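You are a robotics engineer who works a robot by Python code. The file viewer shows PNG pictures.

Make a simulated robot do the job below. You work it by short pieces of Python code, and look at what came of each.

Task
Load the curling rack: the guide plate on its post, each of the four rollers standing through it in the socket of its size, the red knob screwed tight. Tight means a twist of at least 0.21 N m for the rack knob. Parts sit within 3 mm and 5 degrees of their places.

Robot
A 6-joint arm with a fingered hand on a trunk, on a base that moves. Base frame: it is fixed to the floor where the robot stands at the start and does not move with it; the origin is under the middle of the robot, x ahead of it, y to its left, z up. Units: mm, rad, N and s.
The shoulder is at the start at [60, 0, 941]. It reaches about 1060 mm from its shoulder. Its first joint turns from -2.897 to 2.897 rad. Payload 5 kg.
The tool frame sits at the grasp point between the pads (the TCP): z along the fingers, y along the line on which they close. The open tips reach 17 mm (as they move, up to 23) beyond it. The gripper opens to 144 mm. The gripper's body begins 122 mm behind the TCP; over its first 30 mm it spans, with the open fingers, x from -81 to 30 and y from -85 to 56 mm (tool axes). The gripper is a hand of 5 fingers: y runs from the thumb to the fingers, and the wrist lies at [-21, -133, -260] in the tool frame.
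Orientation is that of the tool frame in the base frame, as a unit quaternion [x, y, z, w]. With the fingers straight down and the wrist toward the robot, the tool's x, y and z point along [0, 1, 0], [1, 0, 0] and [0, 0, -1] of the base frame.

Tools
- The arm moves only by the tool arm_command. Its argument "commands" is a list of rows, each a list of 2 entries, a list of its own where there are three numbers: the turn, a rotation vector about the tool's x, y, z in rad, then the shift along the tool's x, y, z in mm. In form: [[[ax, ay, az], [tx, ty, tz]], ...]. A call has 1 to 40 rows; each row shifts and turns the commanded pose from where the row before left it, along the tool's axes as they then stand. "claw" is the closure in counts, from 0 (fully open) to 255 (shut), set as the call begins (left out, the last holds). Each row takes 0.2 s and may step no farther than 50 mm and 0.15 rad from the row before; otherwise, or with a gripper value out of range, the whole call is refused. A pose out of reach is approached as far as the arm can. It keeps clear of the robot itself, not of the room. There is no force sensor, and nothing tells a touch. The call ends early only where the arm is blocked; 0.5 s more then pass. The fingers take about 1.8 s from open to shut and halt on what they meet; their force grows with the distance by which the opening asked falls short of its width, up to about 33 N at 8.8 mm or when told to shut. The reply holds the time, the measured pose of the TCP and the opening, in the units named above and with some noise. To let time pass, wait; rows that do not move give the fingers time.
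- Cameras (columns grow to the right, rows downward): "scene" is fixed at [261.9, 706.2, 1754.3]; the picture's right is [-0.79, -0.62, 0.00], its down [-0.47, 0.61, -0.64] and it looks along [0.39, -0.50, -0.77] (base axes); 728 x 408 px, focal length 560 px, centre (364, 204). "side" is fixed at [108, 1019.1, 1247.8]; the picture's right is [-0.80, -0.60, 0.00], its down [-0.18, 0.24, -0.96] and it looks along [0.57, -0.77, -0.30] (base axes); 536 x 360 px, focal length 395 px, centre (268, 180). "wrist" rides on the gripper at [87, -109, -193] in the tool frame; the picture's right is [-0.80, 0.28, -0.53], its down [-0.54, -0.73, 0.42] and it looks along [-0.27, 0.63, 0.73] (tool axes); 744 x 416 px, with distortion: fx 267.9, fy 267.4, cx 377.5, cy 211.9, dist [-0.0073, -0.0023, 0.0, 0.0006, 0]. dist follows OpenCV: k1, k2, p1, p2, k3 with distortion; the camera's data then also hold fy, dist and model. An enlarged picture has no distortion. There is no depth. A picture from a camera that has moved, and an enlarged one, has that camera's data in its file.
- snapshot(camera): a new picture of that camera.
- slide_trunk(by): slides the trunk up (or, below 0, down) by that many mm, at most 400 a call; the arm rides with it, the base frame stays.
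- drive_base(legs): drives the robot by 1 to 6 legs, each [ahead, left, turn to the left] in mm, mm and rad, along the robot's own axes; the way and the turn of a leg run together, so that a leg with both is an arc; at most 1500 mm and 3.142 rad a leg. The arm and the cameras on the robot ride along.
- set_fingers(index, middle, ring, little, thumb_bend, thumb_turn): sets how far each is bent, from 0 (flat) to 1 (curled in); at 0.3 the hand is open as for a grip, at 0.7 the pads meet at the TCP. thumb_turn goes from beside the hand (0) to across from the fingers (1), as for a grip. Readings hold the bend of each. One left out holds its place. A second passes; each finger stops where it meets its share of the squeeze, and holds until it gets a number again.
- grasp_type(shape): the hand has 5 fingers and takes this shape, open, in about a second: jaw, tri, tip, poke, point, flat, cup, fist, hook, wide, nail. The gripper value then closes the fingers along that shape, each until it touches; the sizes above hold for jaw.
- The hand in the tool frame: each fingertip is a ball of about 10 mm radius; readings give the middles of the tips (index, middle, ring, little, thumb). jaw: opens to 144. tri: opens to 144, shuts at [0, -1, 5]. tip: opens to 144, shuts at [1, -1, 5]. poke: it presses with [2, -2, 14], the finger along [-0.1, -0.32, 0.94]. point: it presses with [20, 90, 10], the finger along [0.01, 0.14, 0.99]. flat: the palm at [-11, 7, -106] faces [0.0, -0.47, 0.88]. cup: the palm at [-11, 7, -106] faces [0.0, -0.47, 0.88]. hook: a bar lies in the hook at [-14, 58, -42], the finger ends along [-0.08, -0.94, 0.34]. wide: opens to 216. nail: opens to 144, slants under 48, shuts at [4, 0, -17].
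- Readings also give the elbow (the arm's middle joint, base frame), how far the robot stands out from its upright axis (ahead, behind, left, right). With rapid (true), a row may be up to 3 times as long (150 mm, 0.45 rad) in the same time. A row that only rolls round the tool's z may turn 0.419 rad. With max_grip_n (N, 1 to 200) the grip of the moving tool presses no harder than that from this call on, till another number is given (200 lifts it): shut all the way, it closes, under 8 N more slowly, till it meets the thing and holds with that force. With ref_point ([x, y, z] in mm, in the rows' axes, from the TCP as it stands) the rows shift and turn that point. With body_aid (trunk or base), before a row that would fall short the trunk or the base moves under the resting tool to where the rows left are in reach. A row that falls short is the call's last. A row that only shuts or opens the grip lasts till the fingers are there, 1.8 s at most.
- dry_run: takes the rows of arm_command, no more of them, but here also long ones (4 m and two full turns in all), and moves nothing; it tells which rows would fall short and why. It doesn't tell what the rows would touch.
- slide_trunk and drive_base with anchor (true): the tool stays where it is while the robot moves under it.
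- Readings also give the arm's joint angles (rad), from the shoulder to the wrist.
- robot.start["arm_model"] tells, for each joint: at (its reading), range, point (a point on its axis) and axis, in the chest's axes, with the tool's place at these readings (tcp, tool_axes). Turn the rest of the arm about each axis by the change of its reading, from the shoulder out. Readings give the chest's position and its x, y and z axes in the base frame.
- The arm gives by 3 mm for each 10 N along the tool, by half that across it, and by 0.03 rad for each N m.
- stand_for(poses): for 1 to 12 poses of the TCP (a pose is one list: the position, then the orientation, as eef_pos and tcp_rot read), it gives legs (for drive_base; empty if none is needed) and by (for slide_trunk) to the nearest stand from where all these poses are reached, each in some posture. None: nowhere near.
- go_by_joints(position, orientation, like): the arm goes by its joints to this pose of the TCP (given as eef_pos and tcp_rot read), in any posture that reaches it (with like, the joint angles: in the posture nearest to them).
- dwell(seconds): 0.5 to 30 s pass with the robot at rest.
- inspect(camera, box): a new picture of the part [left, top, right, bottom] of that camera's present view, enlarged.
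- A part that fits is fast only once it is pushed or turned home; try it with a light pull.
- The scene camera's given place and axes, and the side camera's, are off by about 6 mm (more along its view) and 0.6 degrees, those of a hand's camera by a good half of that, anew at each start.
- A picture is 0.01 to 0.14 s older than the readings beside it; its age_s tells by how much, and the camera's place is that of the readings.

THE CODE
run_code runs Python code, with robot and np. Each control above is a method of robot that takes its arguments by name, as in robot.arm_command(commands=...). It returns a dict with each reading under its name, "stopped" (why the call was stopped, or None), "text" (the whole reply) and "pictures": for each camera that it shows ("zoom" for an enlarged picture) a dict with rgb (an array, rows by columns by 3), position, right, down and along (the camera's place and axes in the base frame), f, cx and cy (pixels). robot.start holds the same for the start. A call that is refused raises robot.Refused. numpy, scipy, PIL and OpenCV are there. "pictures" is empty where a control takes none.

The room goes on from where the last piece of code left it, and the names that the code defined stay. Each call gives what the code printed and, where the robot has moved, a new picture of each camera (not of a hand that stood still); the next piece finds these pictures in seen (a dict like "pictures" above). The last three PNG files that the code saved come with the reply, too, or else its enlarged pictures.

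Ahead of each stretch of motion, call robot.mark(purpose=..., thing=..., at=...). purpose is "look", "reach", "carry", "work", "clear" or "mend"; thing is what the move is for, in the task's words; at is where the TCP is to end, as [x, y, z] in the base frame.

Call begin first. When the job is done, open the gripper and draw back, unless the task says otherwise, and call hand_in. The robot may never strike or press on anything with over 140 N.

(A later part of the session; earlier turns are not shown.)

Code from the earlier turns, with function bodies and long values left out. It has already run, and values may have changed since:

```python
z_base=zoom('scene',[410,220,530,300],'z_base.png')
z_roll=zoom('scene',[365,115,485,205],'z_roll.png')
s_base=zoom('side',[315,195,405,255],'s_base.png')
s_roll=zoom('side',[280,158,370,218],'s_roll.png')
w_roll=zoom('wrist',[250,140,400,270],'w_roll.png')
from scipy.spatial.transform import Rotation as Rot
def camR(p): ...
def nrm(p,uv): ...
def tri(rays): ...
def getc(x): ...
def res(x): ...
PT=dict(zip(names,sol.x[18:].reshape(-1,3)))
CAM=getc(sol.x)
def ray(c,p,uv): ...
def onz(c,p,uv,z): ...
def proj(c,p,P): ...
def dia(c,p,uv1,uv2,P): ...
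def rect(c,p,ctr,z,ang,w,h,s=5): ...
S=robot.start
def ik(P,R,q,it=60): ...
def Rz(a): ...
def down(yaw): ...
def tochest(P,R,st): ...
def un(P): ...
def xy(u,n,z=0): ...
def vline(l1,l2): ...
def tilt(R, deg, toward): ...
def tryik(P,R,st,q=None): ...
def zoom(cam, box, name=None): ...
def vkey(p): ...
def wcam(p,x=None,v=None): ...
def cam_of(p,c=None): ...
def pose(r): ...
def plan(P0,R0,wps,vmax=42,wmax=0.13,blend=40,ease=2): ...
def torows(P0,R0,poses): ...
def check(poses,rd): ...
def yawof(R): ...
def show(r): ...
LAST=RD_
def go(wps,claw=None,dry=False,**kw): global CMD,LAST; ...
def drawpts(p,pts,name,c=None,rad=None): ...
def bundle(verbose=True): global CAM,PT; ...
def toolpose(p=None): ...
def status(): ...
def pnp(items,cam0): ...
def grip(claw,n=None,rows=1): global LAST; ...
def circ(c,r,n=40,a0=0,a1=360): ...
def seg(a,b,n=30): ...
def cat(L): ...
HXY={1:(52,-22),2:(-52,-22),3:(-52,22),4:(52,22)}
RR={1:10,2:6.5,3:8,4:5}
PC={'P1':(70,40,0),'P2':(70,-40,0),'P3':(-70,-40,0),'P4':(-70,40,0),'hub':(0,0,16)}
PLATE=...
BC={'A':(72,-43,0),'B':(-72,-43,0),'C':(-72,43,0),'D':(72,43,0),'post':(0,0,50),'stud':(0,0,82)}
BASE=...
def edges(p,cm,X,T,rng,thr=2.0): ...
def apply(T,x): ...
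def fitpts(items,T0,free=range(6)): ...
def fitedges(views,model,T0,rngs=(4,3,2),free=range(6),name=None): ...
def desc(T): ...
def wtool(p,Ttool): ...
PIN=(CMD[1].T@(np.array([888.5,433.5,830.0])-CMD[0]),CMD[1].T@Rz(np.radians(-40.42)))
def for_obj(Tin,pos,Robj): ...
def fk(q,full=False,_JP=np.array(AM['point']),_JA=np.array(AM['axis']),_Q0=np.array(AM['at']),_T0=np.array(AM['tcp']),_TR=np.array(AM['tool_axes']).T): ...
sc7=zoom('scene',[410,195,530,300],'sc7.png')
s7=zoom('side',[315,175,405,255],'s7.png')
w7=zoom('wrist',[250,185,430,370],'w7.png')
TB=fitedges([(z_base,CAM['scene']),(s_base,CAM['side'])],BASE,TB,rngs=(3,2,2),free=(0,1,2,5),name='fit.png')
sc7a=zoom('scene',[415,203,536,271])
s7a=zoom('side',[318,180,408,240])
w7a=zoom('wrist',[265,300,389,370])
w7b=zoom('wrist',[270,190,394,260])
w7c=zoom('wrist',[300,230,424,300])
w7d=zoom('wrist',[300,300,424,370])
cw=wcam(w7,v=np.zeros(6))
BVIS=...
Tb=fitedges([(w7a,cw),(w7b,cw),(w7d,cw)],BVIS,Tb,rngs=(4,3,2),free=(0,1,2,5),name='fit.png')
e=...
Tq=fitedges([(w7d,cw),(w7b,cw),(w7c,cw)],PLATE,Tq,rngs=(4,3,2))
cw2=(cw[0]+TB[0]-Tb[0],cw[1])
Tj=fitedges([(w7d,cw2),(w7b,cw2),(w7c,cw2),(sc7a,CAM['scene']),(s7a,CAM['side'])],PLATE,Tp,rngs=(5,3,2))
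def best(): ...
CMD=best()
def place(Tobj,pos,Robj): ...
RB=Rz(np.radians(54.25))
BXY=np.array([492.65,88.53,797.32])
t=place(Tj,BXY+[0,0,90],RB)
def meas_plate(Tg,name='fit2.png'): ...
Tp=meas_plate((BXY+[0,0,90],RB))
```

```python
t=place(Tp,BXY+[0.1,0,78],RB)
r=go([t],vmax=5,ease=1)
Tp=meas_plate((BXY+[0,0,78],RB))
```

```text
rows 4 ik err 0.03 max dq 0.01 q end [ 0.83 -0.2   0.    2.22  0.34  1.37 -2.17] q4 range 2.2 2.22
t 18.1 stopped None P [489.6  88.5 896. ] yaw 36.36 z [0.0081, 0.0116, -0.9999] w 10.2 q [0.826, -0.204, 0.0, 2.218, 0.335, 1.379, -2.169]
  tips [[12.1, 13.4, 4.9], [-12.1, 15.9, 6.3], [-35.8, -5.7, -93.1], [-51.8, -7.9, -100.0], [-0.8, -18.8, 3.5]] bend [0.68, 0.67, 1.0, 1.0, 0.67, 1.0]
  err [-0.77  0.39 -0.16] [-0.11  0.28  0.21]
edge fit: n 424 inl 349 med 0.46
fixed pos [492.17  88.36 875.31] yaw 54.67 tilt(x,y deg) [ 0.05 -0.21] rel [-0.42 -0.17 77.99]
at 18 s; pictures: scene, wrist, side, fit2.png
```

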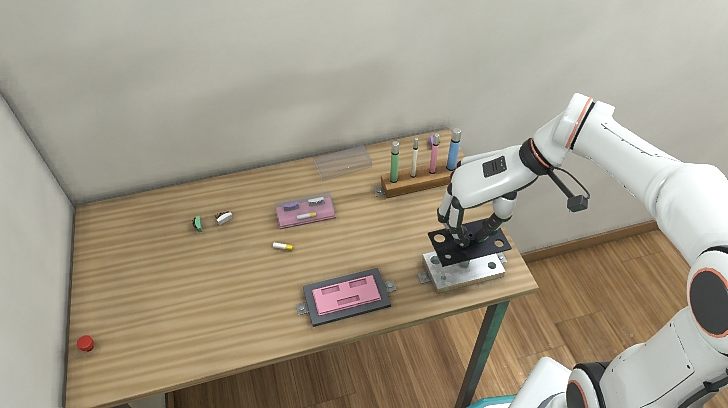

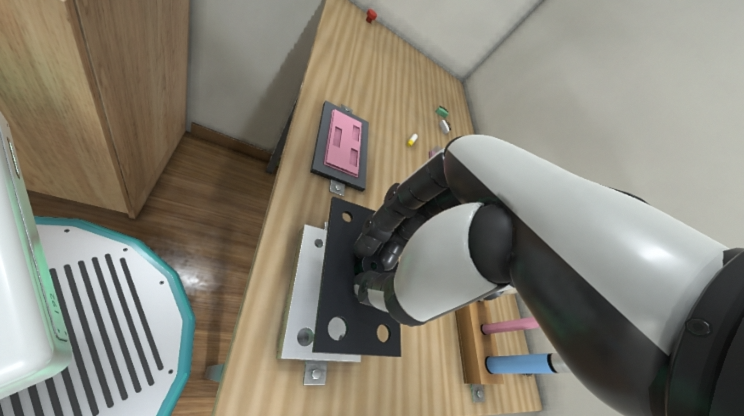

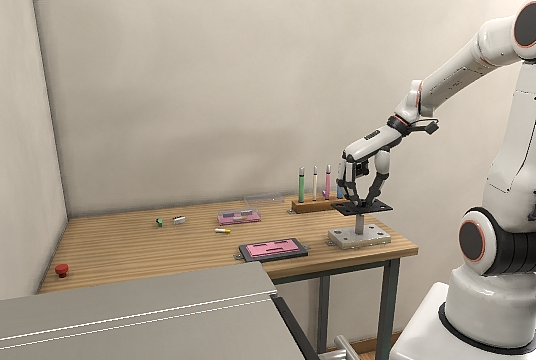

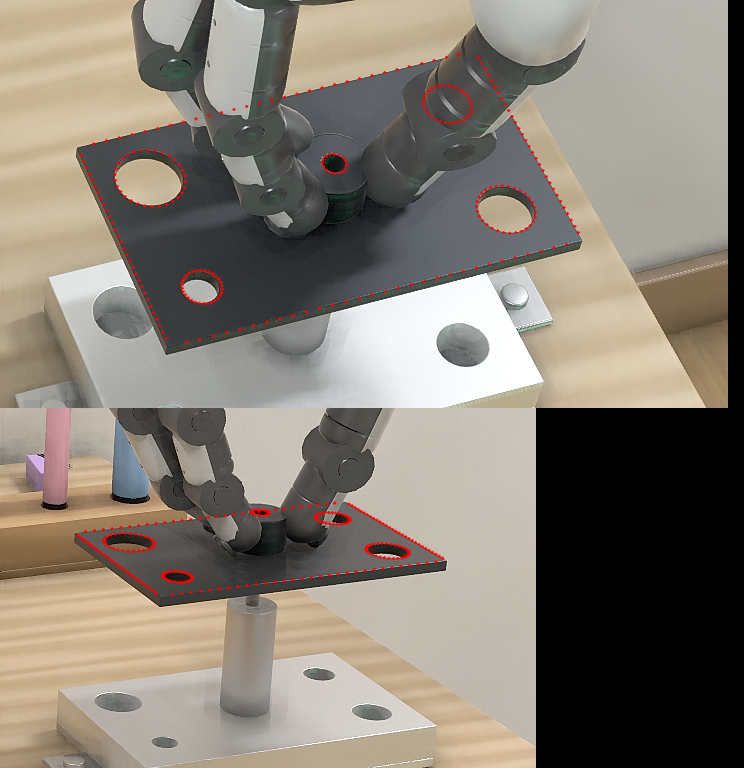

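```python
t=place(Tp,BXY+[0,0,55.0],RB)
r=go([t],vmax=8,ease=1)
Tp=meas_plate((BXY+[0,0,55],RB))
```

```text
rows 4 ik err 0.03 max dq 0.02 q end [ 0.83 -0.18  0.    2.26  0.39  1.31 -2.19] q4 range 2.23 2.26
t 19.2 stopped None P [490.   88.1 873.2] yaw 35.84 z [0.0082, 0.0116, -0.9999] w 10.2 q [0.827, -0.18, 0.0, 2.255, 0.377, 1.318, -2.187]
  tips [[12.4, 13.7, 6.2], [-12.1, 15.9, 6.3], [-35.8, -5.7, -93.1], [-51.8, -7.9, -100.0], [-0.8, -18.8, 3.5]] bend [0.68, 0.67, 1.0, 1.0, 0.67, 1.0]
  err [-0.84 -0.27  0.03] [0.11 0.33 0.11]
edge fit: n 417 inl 348 med 0.38
fixed pos [492.25  88.05 852.53] yaw 54.36 tilt(x,y deg) [-0.   -0.27] rel [-0.34 -0.48 55.21]
at 19 s; pictures: scene, wrist, side, fit2.png
```

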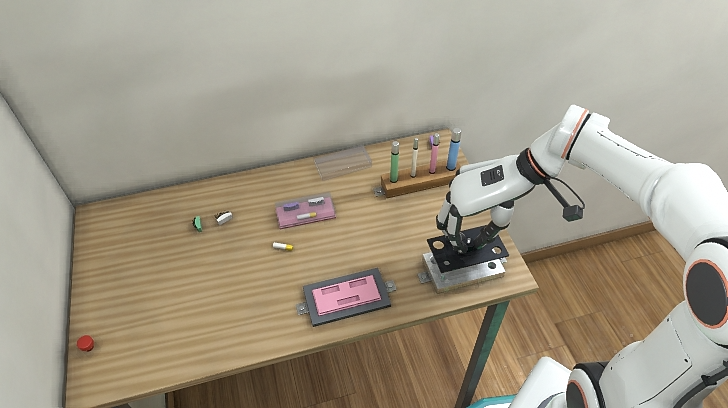

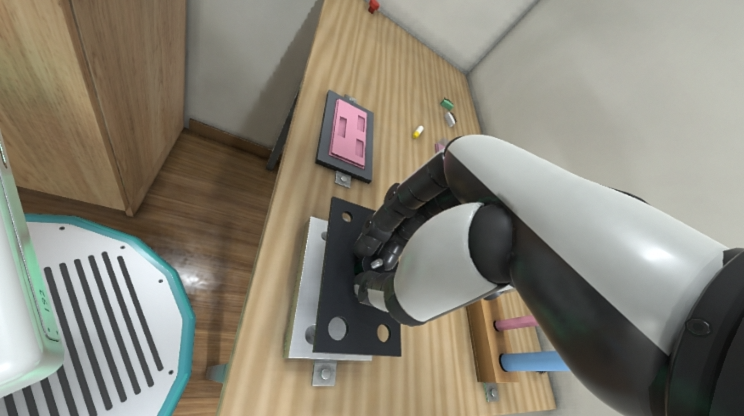

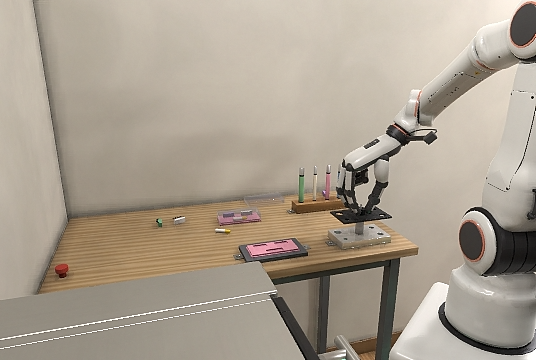

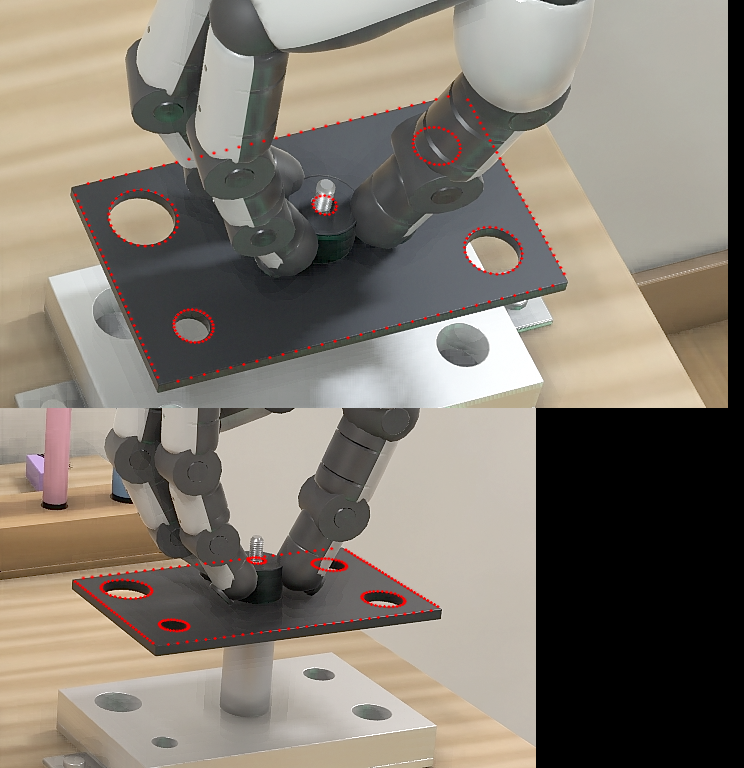

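```python
robot.mark(purpose='clear',thing='guide plate',at=[495,85,930])
grip(185)
Tp=meas_plate((BXY+[0,0,55],RB))
```

```text
t 20.9 stopped None P [490.   87.9 873.1] yaw 35.84 z [0.0099, 0.0106, -0.9999] w 38.2 q [0.826, -0.18, 0.0, 2.255, 0.377, 1.314, -2.185]
  tips [[12.3, 29.9, 5.2], [-13.0, 30.7, 6.0], [-35.5, -8.9, -80.2], [-51.9, -11.3, -90.1], [-0.1, -31.5, 5.1]] bend [0.59, 0.59, 0.96, 0.97, 0.6, 1.0]
edge fit: n 426 inl 324 med 0.43
fixed pos [492.58  88.2  852.51] yaw 54.40 tilt(x,y deg) [-0.9  -0.38] rel [ 0.   -0.33 55.19]
at 21 s; pictures: scene, wrist, side, fit2.png
```

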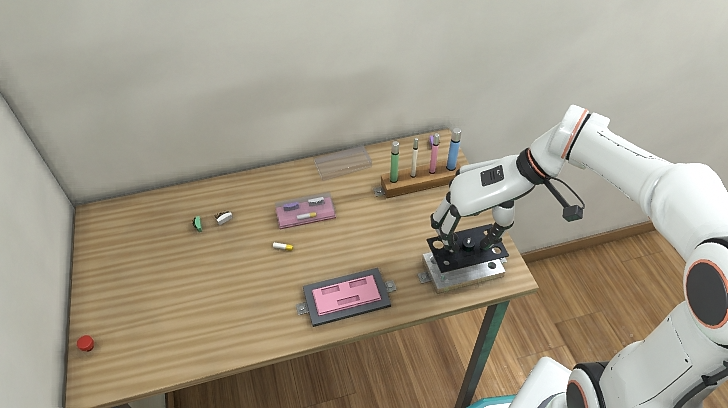

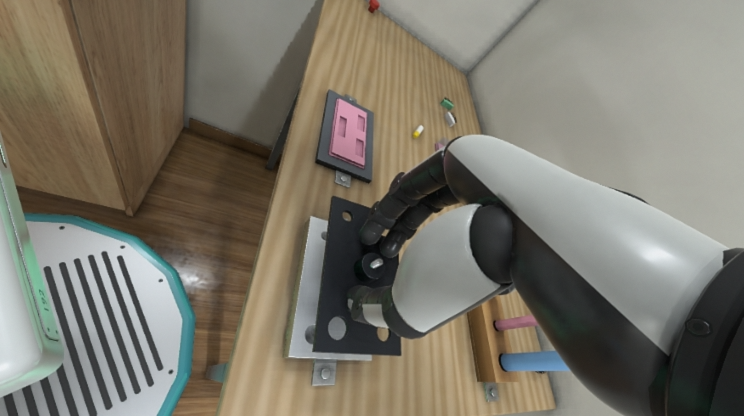

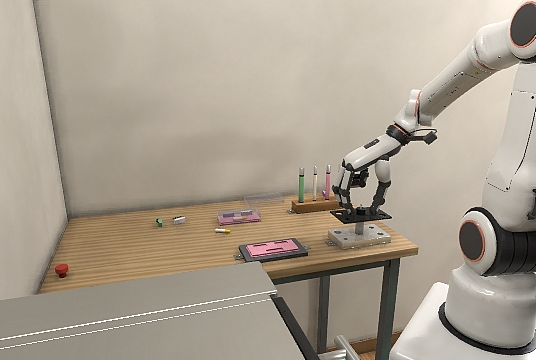

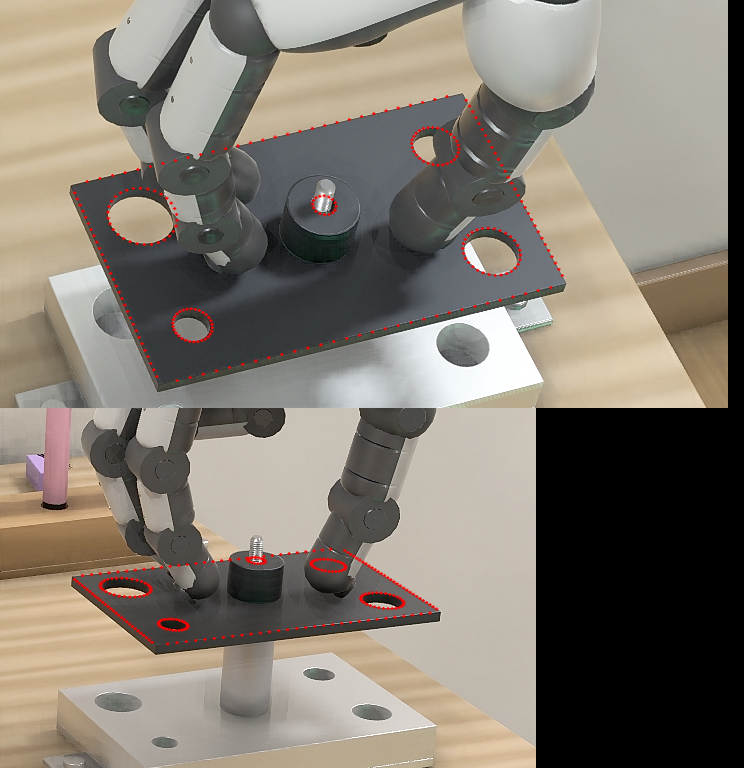

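```python
z_roll['cam']='scene';s_roll['cam']='side'
def zat(cm,p,uv,xy_):
    o,d=ray(cm,p,uv);t=((np.array(xy_[:2])-o[:2])@d[:2])/(d[:2]@d[:2]);return (o+t*d)[2]
g=PT['bT'];vd=(CAM['side'][0]-g)[:2];vd/=np.linalg.norm(vd)
for y in (47,82,92,238,244): print(y,zat(CAM['side'],s_roll,(362,y),g[:2]+10*vd))
def rollmodel(T,r,cm,zr,arcs=()):
    v=T[1].T@(cm[0]-T[0]);a=np.arctan2(v[1],v[0]);b=np.arccos(r/np.hypot(v[0],v[1]));L=[]
    for z0,z1 in zr:
        for s in(-1,1):
            c,sn=r*np.cos(a+s*b),r*np.sin(a+s*b);L.append(seg((c,sn,z0),(c,sn,z1),max(4,int(abs(z1-z0)/2.5))))
    for z in arcs: L.append(circ((0,0,z),r,10,np.degrees(a)-55,np.degrees(a)+55))
    return cat(L)
def fitroll(views,r,T,zr,arcs=(),rngs=(5,3,2),name=None,free=(0,1,2,3,4)):
    for i,rg in enumerate(rngs):
        V=[(v[0],v[1],rollmodel(T,r,v[1],v[2] if len(v)>2 else zr,v[3] if len(v)>3 else arcs)) for v in views]
        T=fitedges(V,None,T,rngs=(rg,),free=free if (arcs or any(len(v)>3 and v[3] for v in views)) else [f for f in free if f!=2],name=name if i==len(rngs)-1 else None)
    return T
import io,contextlib
def quiet(f,*a,**k):
    b=io.StringIO()
    with contextlib.redirect_stdout(b): x=f(*a,**k)
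    print(b.getvalue().strip().split('\n')[-1]);return x
RO={'green':('gT',8,3),'white':('wT',5,4),'pink':('pT',6.5,2),'blue':('bT',10,1)};RT={}
for n,(k,rad,h) in RO.items():
    T=quiet(fitroll,[(z_roll,CAM['scene']),(s_roll,CAM['side']),(w_roll,wcam(w_roll))],rad,(PT[k].copy(),np.eye(3)),[(-32,-105)],name='r_%s.png'%n if n=='green' else None);RT[n]=T;print(n,desc(T),PT[k])
```

```text
47 919.4921049475439
82 899.9662314591869
92 894.3559602971476
238 810.8170056004817
244 807.3173770044868
edge fit: n 174 inl 170 med 0.25
green pos [732.95   0.79 921.95] yaw 0.00 tilt(x,y deg) [0.16 0.01] [733.2    0.86 921.95]
edge fit: n 174 inl 158 med 0.34
white pos [705.73 -36.59 921.85] yaw 0.00 tilt(x,y deg) [0.03 0.03] [706.07 -36.17 921.85]
edge fit: n 173 inl 156 med 0.29
pink pos [679.05 -74.05 921.89] yaw 0.00 tilt(x,y deg) [ 0.28 -0.  ] [678.96 -73.7  921.89]
edge fit: n 174 inl 145 med 0.43
blue pos [ 652.03 -111.62  921.95] yaw 0.00 tilt(x,y deg) [ 0.2  -0.07] [ 651.63 -111.39  921.95]
at 21 s; pictures: r_green.png
```

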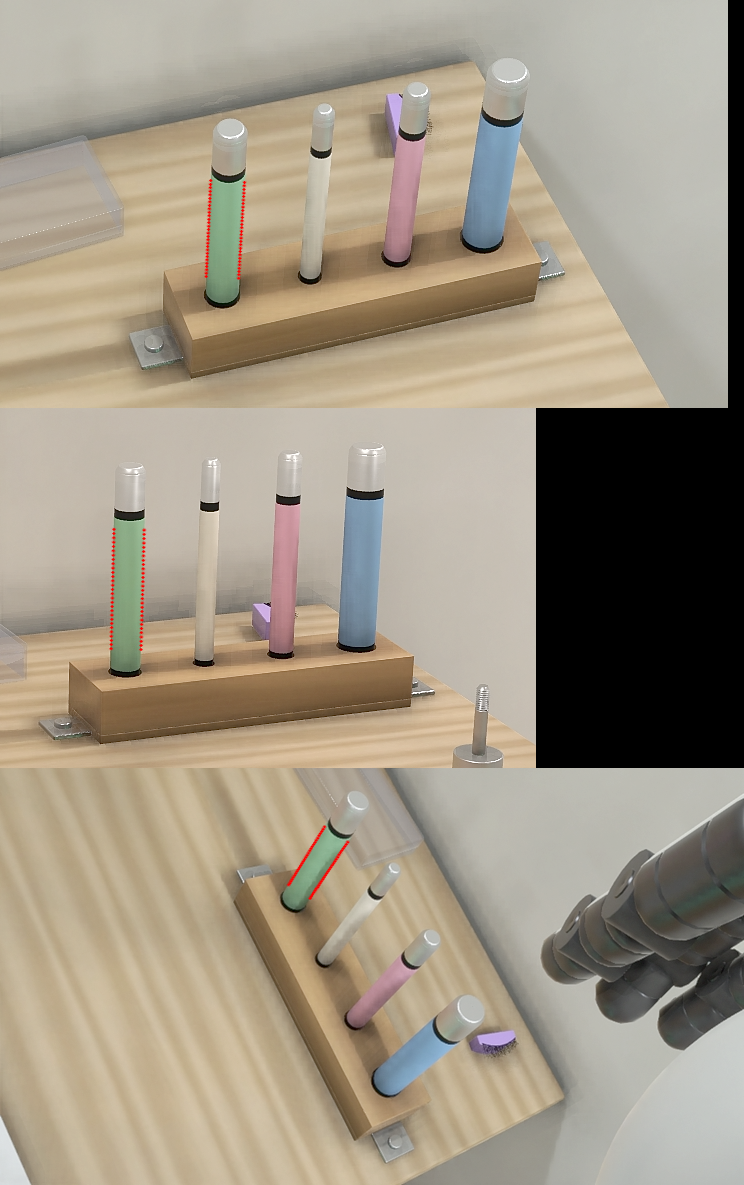

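```python
def lean(yaw,deg=4): return tilt(down(yaw),deg,yaw+180)
Rg=lean(8);Pg=np.r_[RT['green'][0][:2],909]-Rg@[0,1.7,5]
r=go([(CMD[0]+[0,0,50],CMD[1]),([640,35,985],lean(14,3)),(Pg+[0,0,62],Rg),(Pg,Rg)],dry=True,blend=25)
robot.mark(purpose='reach',thing='green roller',at=Pg.round(1).tolist())
r=go([(CMD[0]+[0,0,50],CMD[1]),([640,35,985],lean(14,3)),(Pg+[0,0,62],Rg),(Pg,Rg)],vmax=34,blend=25,ease=3)
CM=best()
Tp=meas_plate((BXY+[0,0,55],RB),name=None)
w8=zoom('wrist',[300,215,424,325],'w8.png');sc8=zoom('scene',[335,112,456,190],'sc8.png');s8=zoom('side',[260,145,350,205],'s8.png')
```

```text
rows 12 ik err 0.01 max dq 0.14 q end [ 0.59  0.24  0.    1.7   0.46  0.88 -1.38] q4 range 1.63 2.24
every row is in reach
fingertips at the last pose, as now bent (base frame): [[759.0, 16.0, 910.0], [762.0, -9.0, 910.0], [721.0, -37.0, 993.0], [721.0, -54.0, 1002.0], [700.0, -4.0, 906.0]]
rows 15 ik err 0.0 max dq 0.12 q end [ 0.59  0.24  0.    1.7   0.46  0.88 -1.38] q4 range 1.62 2.25
t 25.0 stopped None P [730.5  -1.5 914.4] yaw 7.79 z [0.066, 0.0087, -0.9978] w 40.8 q [0.593, 0.241, 0.0, 1.696, 0.459, 0.888, -1.375]
  tips [[12.3, 29.9, 5.2], [-13.0, 30.7, 6.0], [-35.8, -10.2, -77.5], [-52.2, -11.1, -87.6], [0.2, -30.4, 3.7]] bend [0.59, 0.59, 0.95, 0.96, 0.58, 1.0]
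  err [-0.43 -2.    0.53] [-0.04  0.18 -0.21]
sources [730.5  -1.5 914.4] [730.26   0.98 912.57] [730.66  -1.23 913.84]
edge fit: n 498 inl 420 med 0.37
fixed pos [492.59  88.13 852.39] yaw 54.36 tilt(x,y deg) [ 0.11 -0.1 ] rel [ 0.01 -0.4  55.07]
at 25 s; pictures: scene, wrist, side, w8.png, sc8.png, s8.png
```

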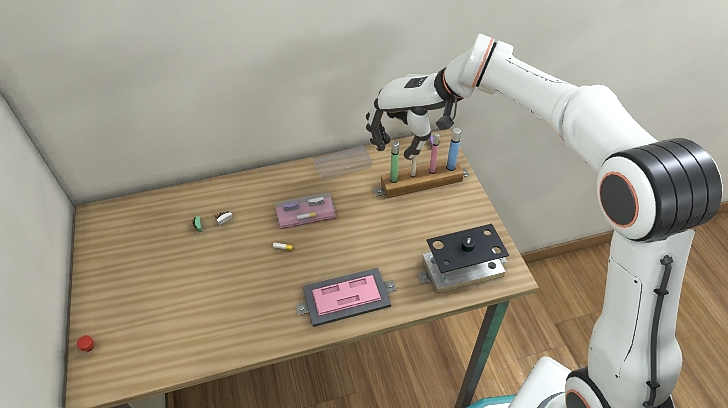

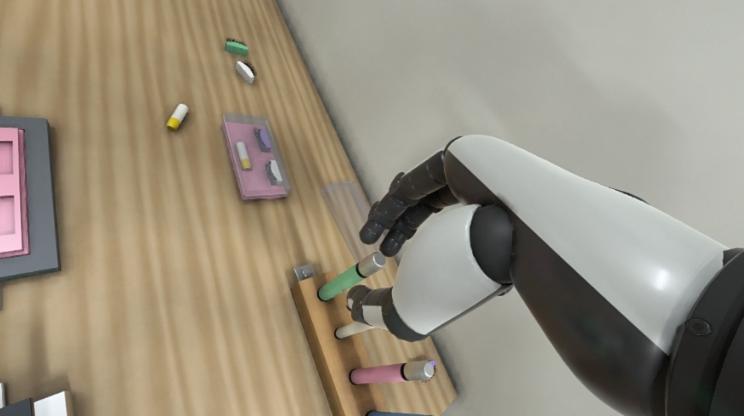

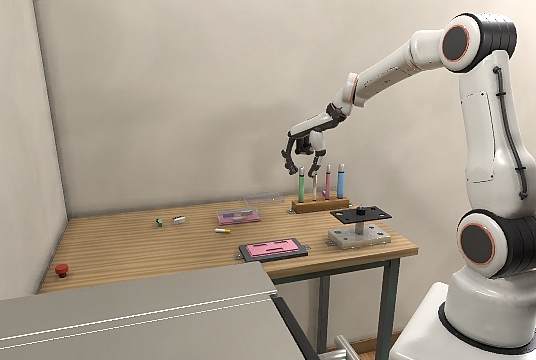

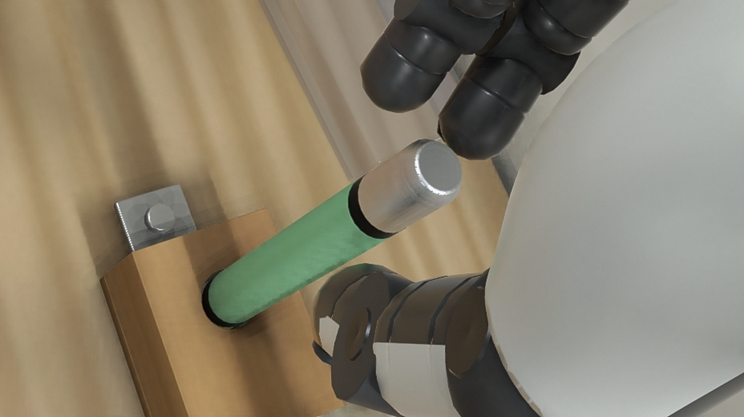

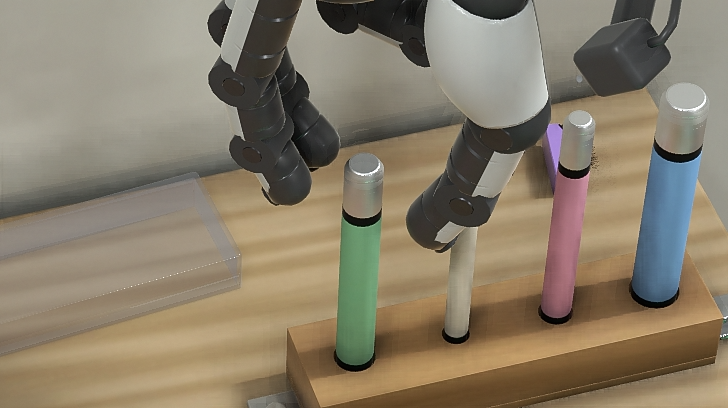

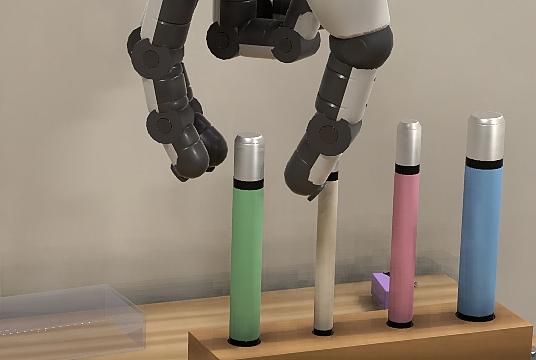

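```python
def roller_in_tool(p,rad,Tg,Ttool,name='fit.png'):
    cw=wtool(p,Ttool)
    T=quiet(fitroll,[(p,cw)],rad,(Tg[0].copy(),Tg[1]),[(-5,-20),(-30,-108)],arcs=(-22,-27.3,-111),rngs=(10,5,3,2),name=name,free=(0,1,2))
    print('roller seen from tool',desc(T),'diff',T[0]-Tg[0],'grip point in tool',Ttool[1].T@(T[0]-[0,0,13]-Ttool[0]));return T
T=roller_in_tool(w8,8,RT['green'],CM)
tips=[CM[0]+CM[1]@np.array(t) for t in np.array(LAST['fingertips'])[[0,1,4]]]
drawpts(sc8,tips,'sc8.png',rad=9);drawpts(s8,tips,'s8.png',rad=9)
print(CM[0],CMD[0])
```

```text
edge fit: n 104 inl 97 med 0.36
roller seen from tool pos [731.04   1.98 924.79] yaw 0.00 tilt(x,y deg) [0.16 0.01] diff [-1.91  1.2   2.84] grip point in tool [2.33 0.81 1.83]
[730.43  -0.45 913.55] [730.93   0.5  913.87]
at 25 s; pictures: fit.png, sc8.png, s8.png
```

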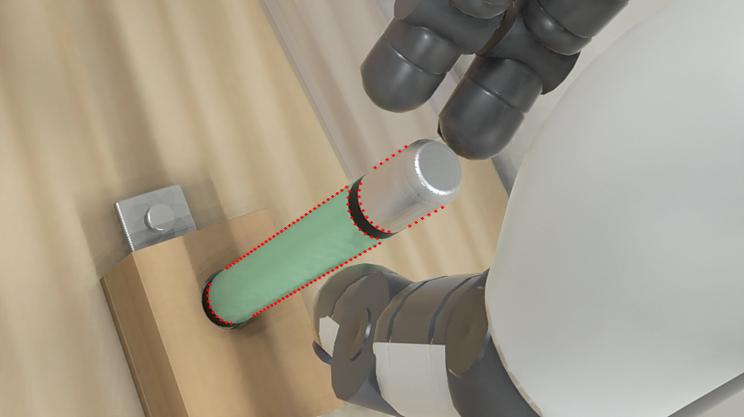

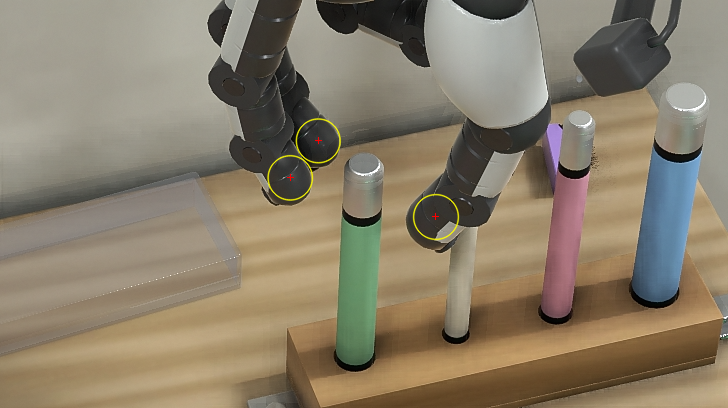

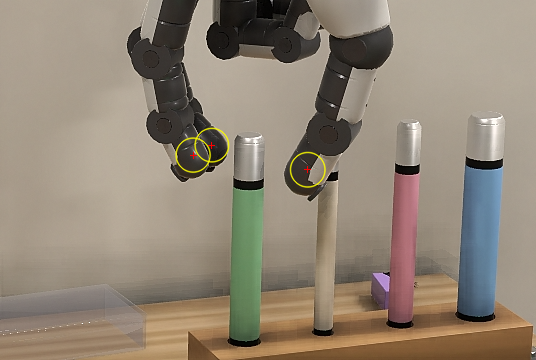

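```python
grip(255,18)
def boxfor(cam,pts,pad=14,minw=None):
    p=S['pictures'][cam];uv=proj(CAM[cam],p,np.array(pts));c=(uv.min(0)+uv.max(0))/2;h=(uv.max(0)-uv.min(0))/2+pad
    H,W=p['rgb'].shape[:2];h=np.maximum(h,[W/12,H/12]);c=np.clip(c,h,[W,H]-h)
    return [c[0]-h[0],c[1]-h[1],c[0]+h[0],c[1]+h[1]]
def meas_roller(rad,Tg,zr=((-32,-108),),arcs=(-27.3,-111),name='fit.png',wrist=None,rngs=(8,5,3,2)):
    pts=[Tg[0]+[0,0,5],Tg[0]+Tg[1]@[0,0,-145]]
    V=[(zoom(c,boxfor(c,pts,6)),CAM[c]) for c in('scene','side')]
    if wrist is not None: V.append(wrist)
    T=quiet(fitroll,V,rad,(Tg[0].copy(),Tg[1].copy()),list(zr),arcs=arcs,rngs=rngs,name=name)
    print('roller top',T[0],'tilt',np.degrees(T[1][:2,2]),'low end',T[0]+T[1]@[0,0,-138]);return T
T=meas_roller(8,RT['green'])
```

```text
t 27.1 stopped None P [730.5  -1.4 914.2] yaw 7.79 z [0.066, 0.0087, -0.9978] w 3.9 q [0.593, 0.241, 0.0, 1.696, 0.459, 0.89, -1.377]
  tips [[14.3, 10.5, 6.2], [-11.7, 5.0, 3.4], [-34.4, -9.9, -86.2], [-50.9, -9.9, -94.1], [0.1, -15.1, 4.6]] bend [0.68, 0.71, 0.98, 1.0, 0.67, 1.0]
edge fit: n 160 inl 143 med 0.35
roller top [733.53   2.17 922.53] tilt [0.91 0.69] low end [731.33   0.52 784.56]
at 27 s; pictures: scene, wrist, side, fit.png
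```

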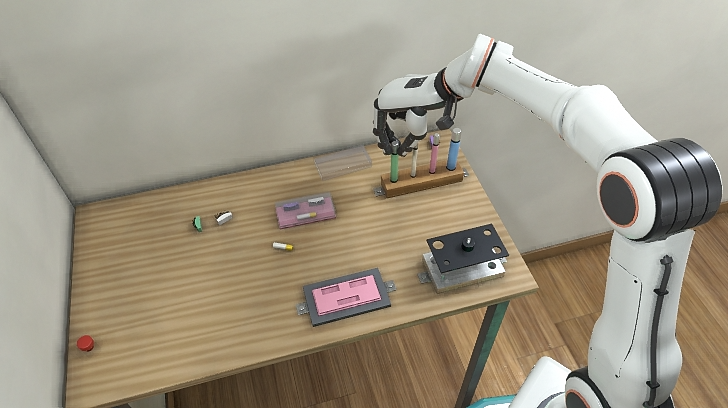

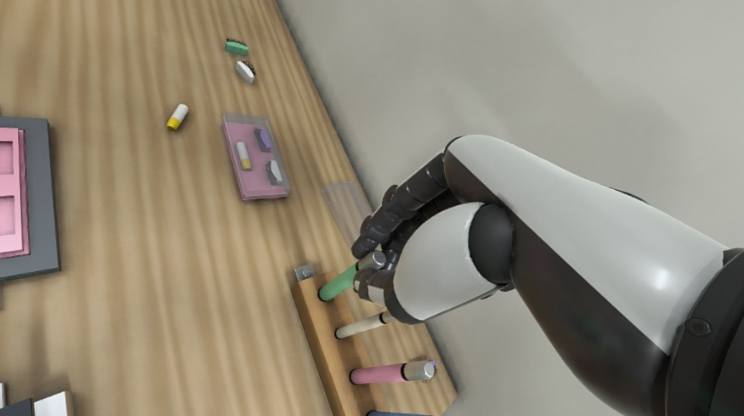

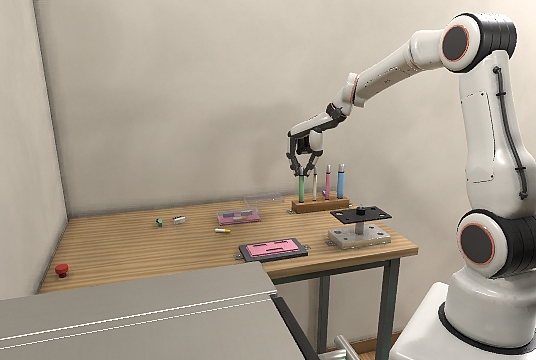

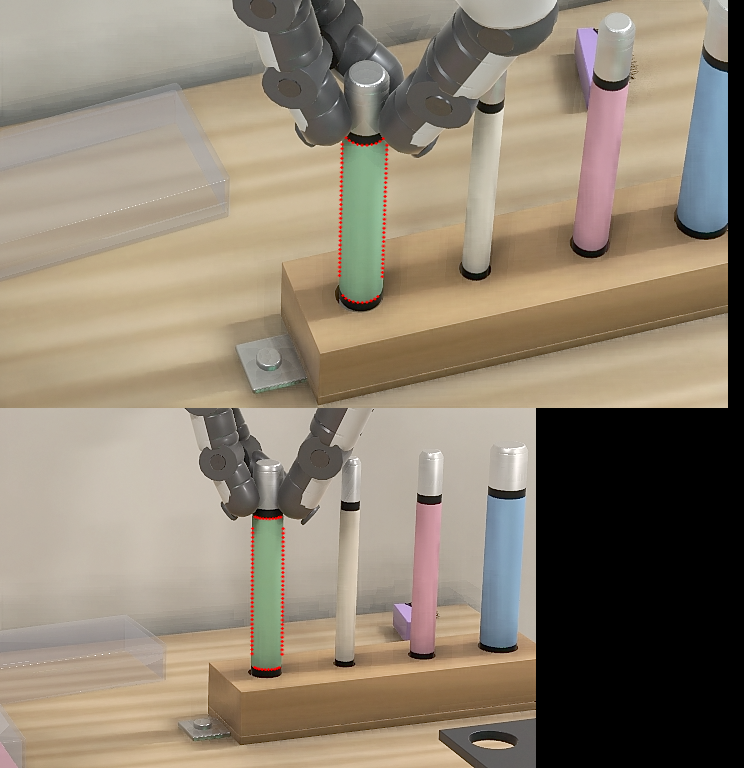

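```python
w9=zoom('wrist',[320,225,444,295],'w9.png');sc9=zoom('scene',[370,130,420,160],'sc9.png');s9=zoom('side',[282,155,322,185],'s9.png')
```

```text
at 27 s; pictures: w9.png, sc9.png, s9.png
```

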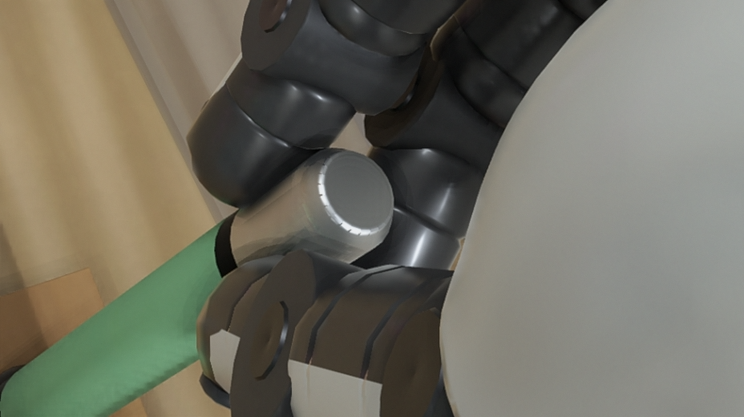

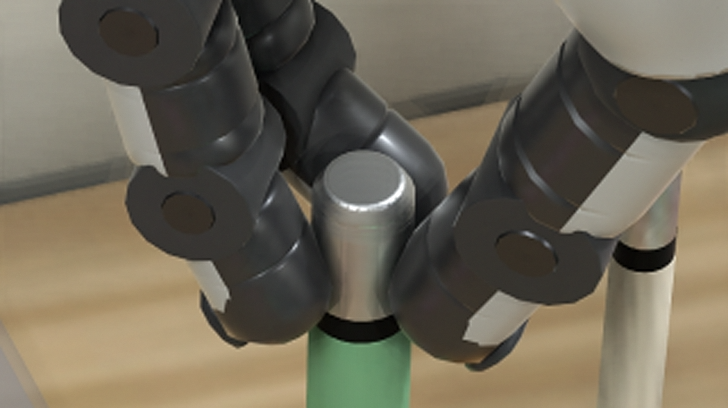

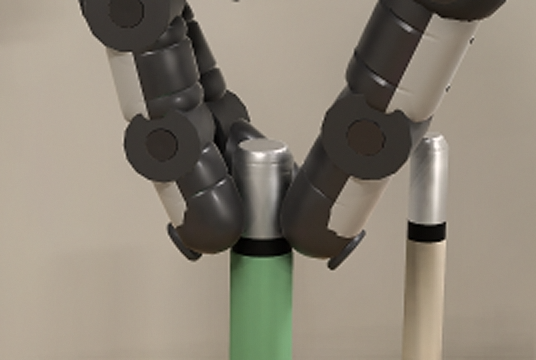

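```python
def hole(k): return BXY+RB@np.r_[HXY[k],0]
print([hole(k) for k in HXY])
robot.mark(purpose='carry',thing='green roller',at=(hole(3)+[0,0,113]).round(1).tolist())
r=go([(CMD[0]+[-0.4,-0.8,55],CMD[1])],vmax=16,ease=2)
T=meas_roller(8,(T[0]+[-0.4,-0.8,55],T[1]),rngs=(14,8,5,3,2))
```

```text
[array([540.89, 117.88, 797.32]), array([480.12,  33.47, 797.32]), array([444.41,  59.18, 797.32]), array([505.18, 143.59, 797.32])]
rows 6 ik err 0.03 max dq 0.03 q end [ 0.59  0.21  0.    1.6   0.35  1.01 -1.31] q4 range 1.6 1.69
t 28.7 stopped None P [729.8   0.  968.8] yaw 7.96 z [0.0675, 0.0075, -0.9977] w 3.4 q [0.595, 0.209, 0.0, 1.6, 0.349, 1.012, -1.306]
  tips [[12.8, 11.2, 6.5], [-13.1, 4.8, 4.2], [-35.3, -5.9, -92.5], [-51.3, -8.5, -100.5], [0.1, -15.1, 4.6]] bend [0.69, 0.71, 1.0, 1.0, 0.67, 1.0]
  err [-0.73  0.3  -0.07] [-0.12  0.09 -0.05]
edge fit: n 160 inl 152 med 0.27
roller top [733.63   0.97 978.14] tilt [1.67 0.52] low end [729.61  -0.28 840.2 ]
at 29 s; pictures: scene, wrist, side, fit.png
```

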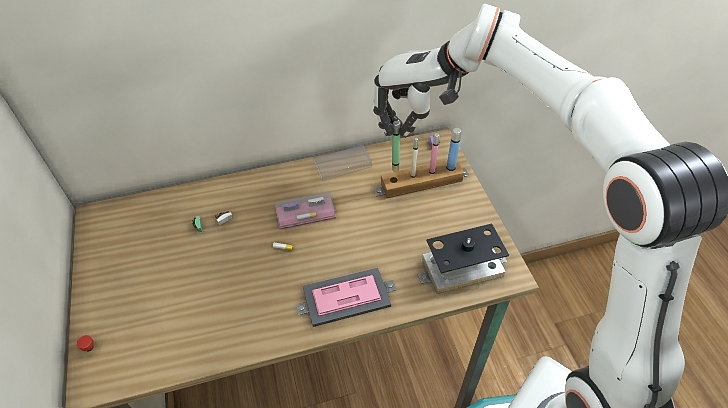

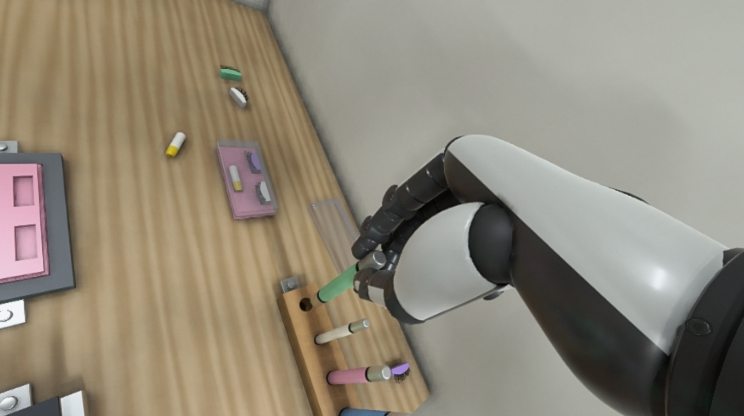

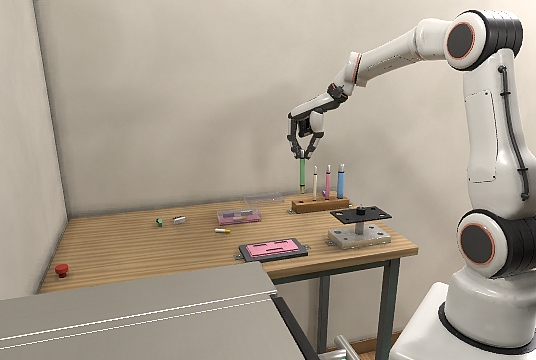

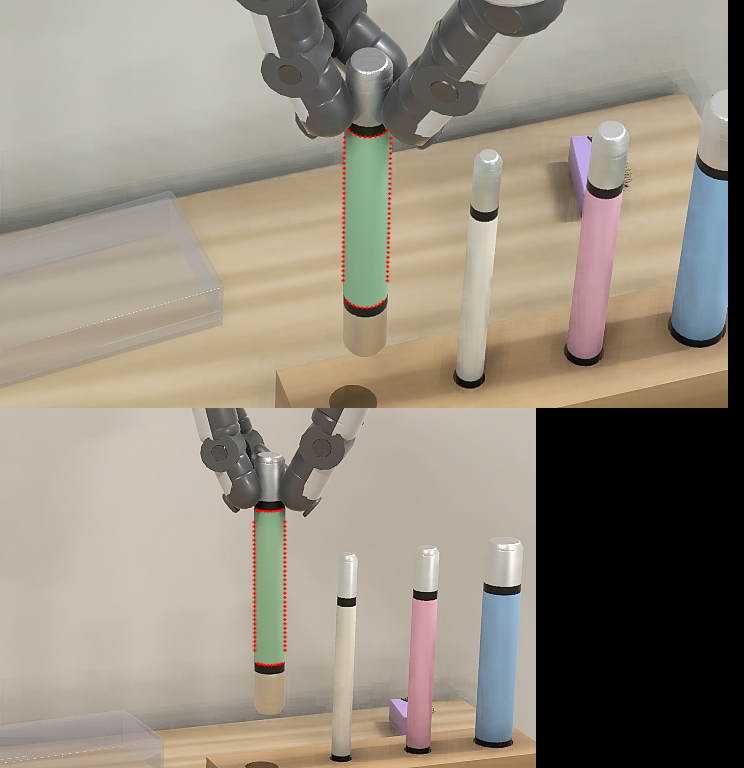

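```python
def upright(T,low,dyaw=0,L=138):
    """tool pose that puts the roller upright with its low end at 'low'"""
    a=T[1][:,2];ax=np.cross(a,[0,0,1]);dR=Rz(np.radians(dyaw))@Rot.from_rotvec(ax/np.linalg.norm(ax)*np.arcsin(np.linalg.norm(ax))).as_matrix()
    lo=T[0]-L*a
    return np.array(low)+dR@(CMD[0]-lo),dR@CMD[1]
t=upright(T,hole(3)+[0,0,55+12],17);print(t[0])
wp=[([690,12,1010],CMD[1]),(t[0]+[25,-5,28],t[1]),t]
r=go(wp,vmax=32,blend=30,ease=2)
Tg=(hole(3)+[0,0,67+138],np.eye(3))
T=meas_roller(8,Tg,rngs=(14,8,5,3,2))
w10=zoom('wrist',[230,200,430,370],'w10.png')
```

```text
[442.06  57.22 992.96]
rows 13 ik err 0.0 max dq 0.11 q end [ 1.07 -0.37  0.    2.15  0.27  1.65 -2.16] q4 range 1.61 2.15
t 32.3 stopped None P [441.5  54.9 994. ] yaw 24.93 z [0.0866, 0.0466, -0.9951] w 3.3 q [1.066, -0.361, 0.0, 2.138, 0.262, 1.653, -2.161]
  tips [[12.8, 11.2, 6.5], [-12.3, 5.0, 4.9], [-35.3, -5.9, -92.5], [-51.3, -8.5, -100.5], [0.1, -15.1, 4.6]] bend [0.69, 0.71, 1.0, 1.0, 0.67, 1.0]
  err [-0.56 -2.32  1.04] [ 0.01  0.1  -0.04]
edge fit: n 153 inl 137 med 0.29
roller top [ 442.92   57.8  1003.48] tilt [ 0.03 -0.17] low end [442.85  58.22 865.48]
at 32 s; pictures: scene, wrist, side, fit.png, w10.png
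```

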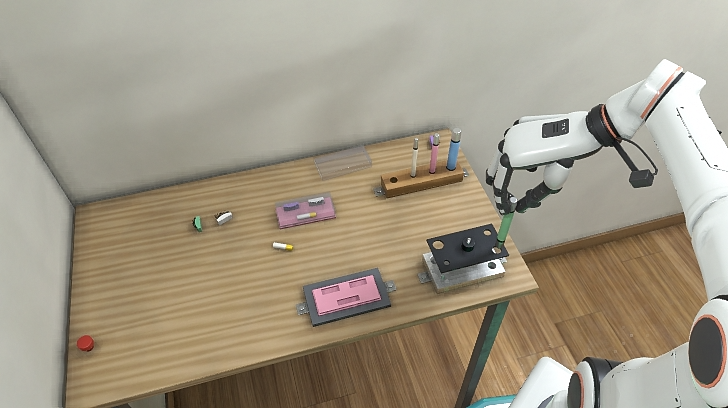

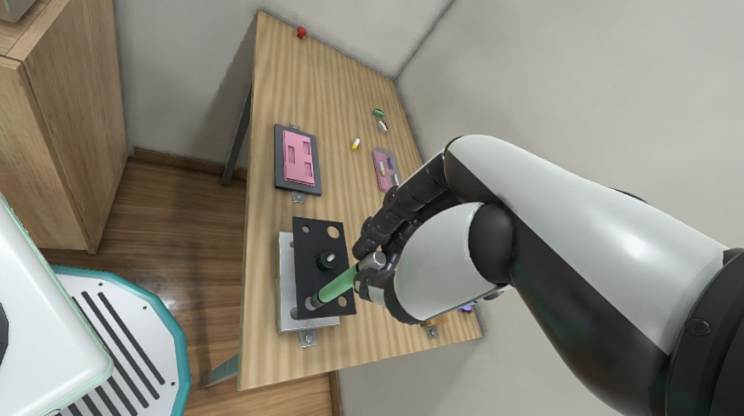

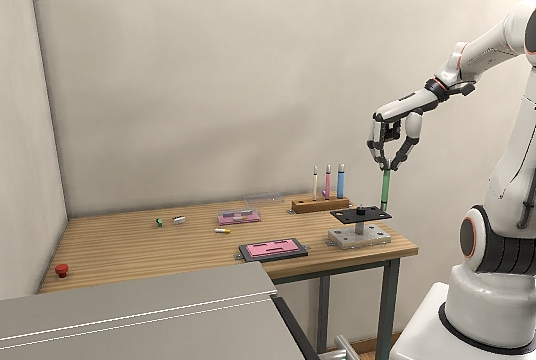

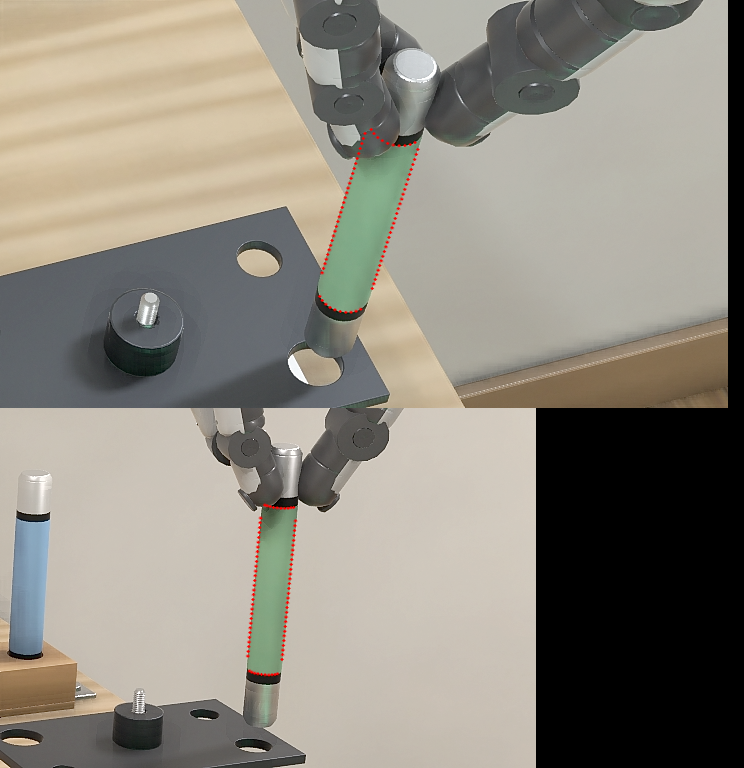

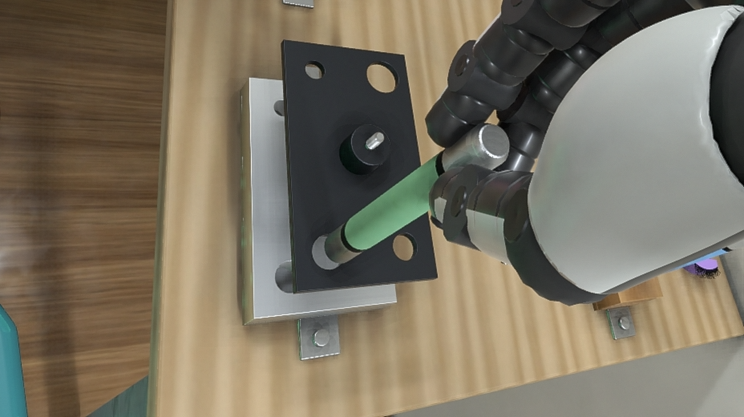

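```python
def wbox(cm,pts,pad=6):
    p=dict(f=267.9,cx=377.5,cy=211.9);uv=proj(cm,p,np.array(pts));c=(uv.min(0)+uv.max(0))/2;h=(uv.max(0)-uv.min(0))/2+pad
    h=np.maximum(h,[62,35]);c=np.clip(c,h,[744,416]-h);return [c[0]-h[0],c[1]-h[1],c[0]+h[0],c[1]+h[1]]
def locate_wrist(Tpl,name=None):
    """wrist camera pose from the plate on its post"""
    Tt=best();cw=wtool(None,Tt)
    pts=[Tpl[0]+Tpl[1]@np.array(PC[n]) for n in('P1','P2','P3','P4')]
    p=zoom('wrist',wbox(cw,pts))
    T=quiet(fitedges,[(p,cw)],PLATE,Tpl,rngs=(7,5,3,2,1.5),free=(0,1,2,5),name=name)
    dR=Tpl[1]@T[1].T;cw2=(Tpl[0]+dR@(cw[0]-T[0]),dR@cw[1]);print('wrist shift at plate',Tpl[0]-T[0],np.degrees(Rot.from_matrix(dR).as_rotvec()))
    return cw2
def meas_full(rad,Tg,name='fit.png',zr=((-32,-108),),wzr=((-35,-108),),arcs=(-27.3,-111),warcs=(-111,),rngs=(8,5,3,2,1.5)):
    cw=locate_wrist(Tp,'fit2.png')
    p=zoom('wrist',wbox(cw,[Tg[0],Tg[0]+Tg[1]@[0,0,-145]],12))
    return meas_roller(rad,Tg,zr=zr,arcs=arcs,name=name,wrist=(p,cw,list(wzr),warcs),rngs=rngs)
T=meas_full(7.95,T,rngs=(5,3,2,1.5))
print('plate hole',Tp[0]+Tp[1]@np.r_[HXY[3],0],'socket',hole(3))
```

```text
sources [441.5  54.9 994. ] [441.21  55.72 993.69] [441.86  55.59 993.98]
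edge fit: n 219 inl 186 med 0.37
wrist shift at plate [ 0.82  0.73 -1.83] [ 0.    0.   -0.05]
edge fit: n 195 inl 156 med 0.36
roller top [ 442.68   58.84 1003.94] tilt [-0.01  0.13] low end [442.69  58.52 865.94]
plate hole [444.41  58.69 852.44] socket [444.41  59.18 797.32]
at 32 s; pictures: fit2.png, fit.png
```

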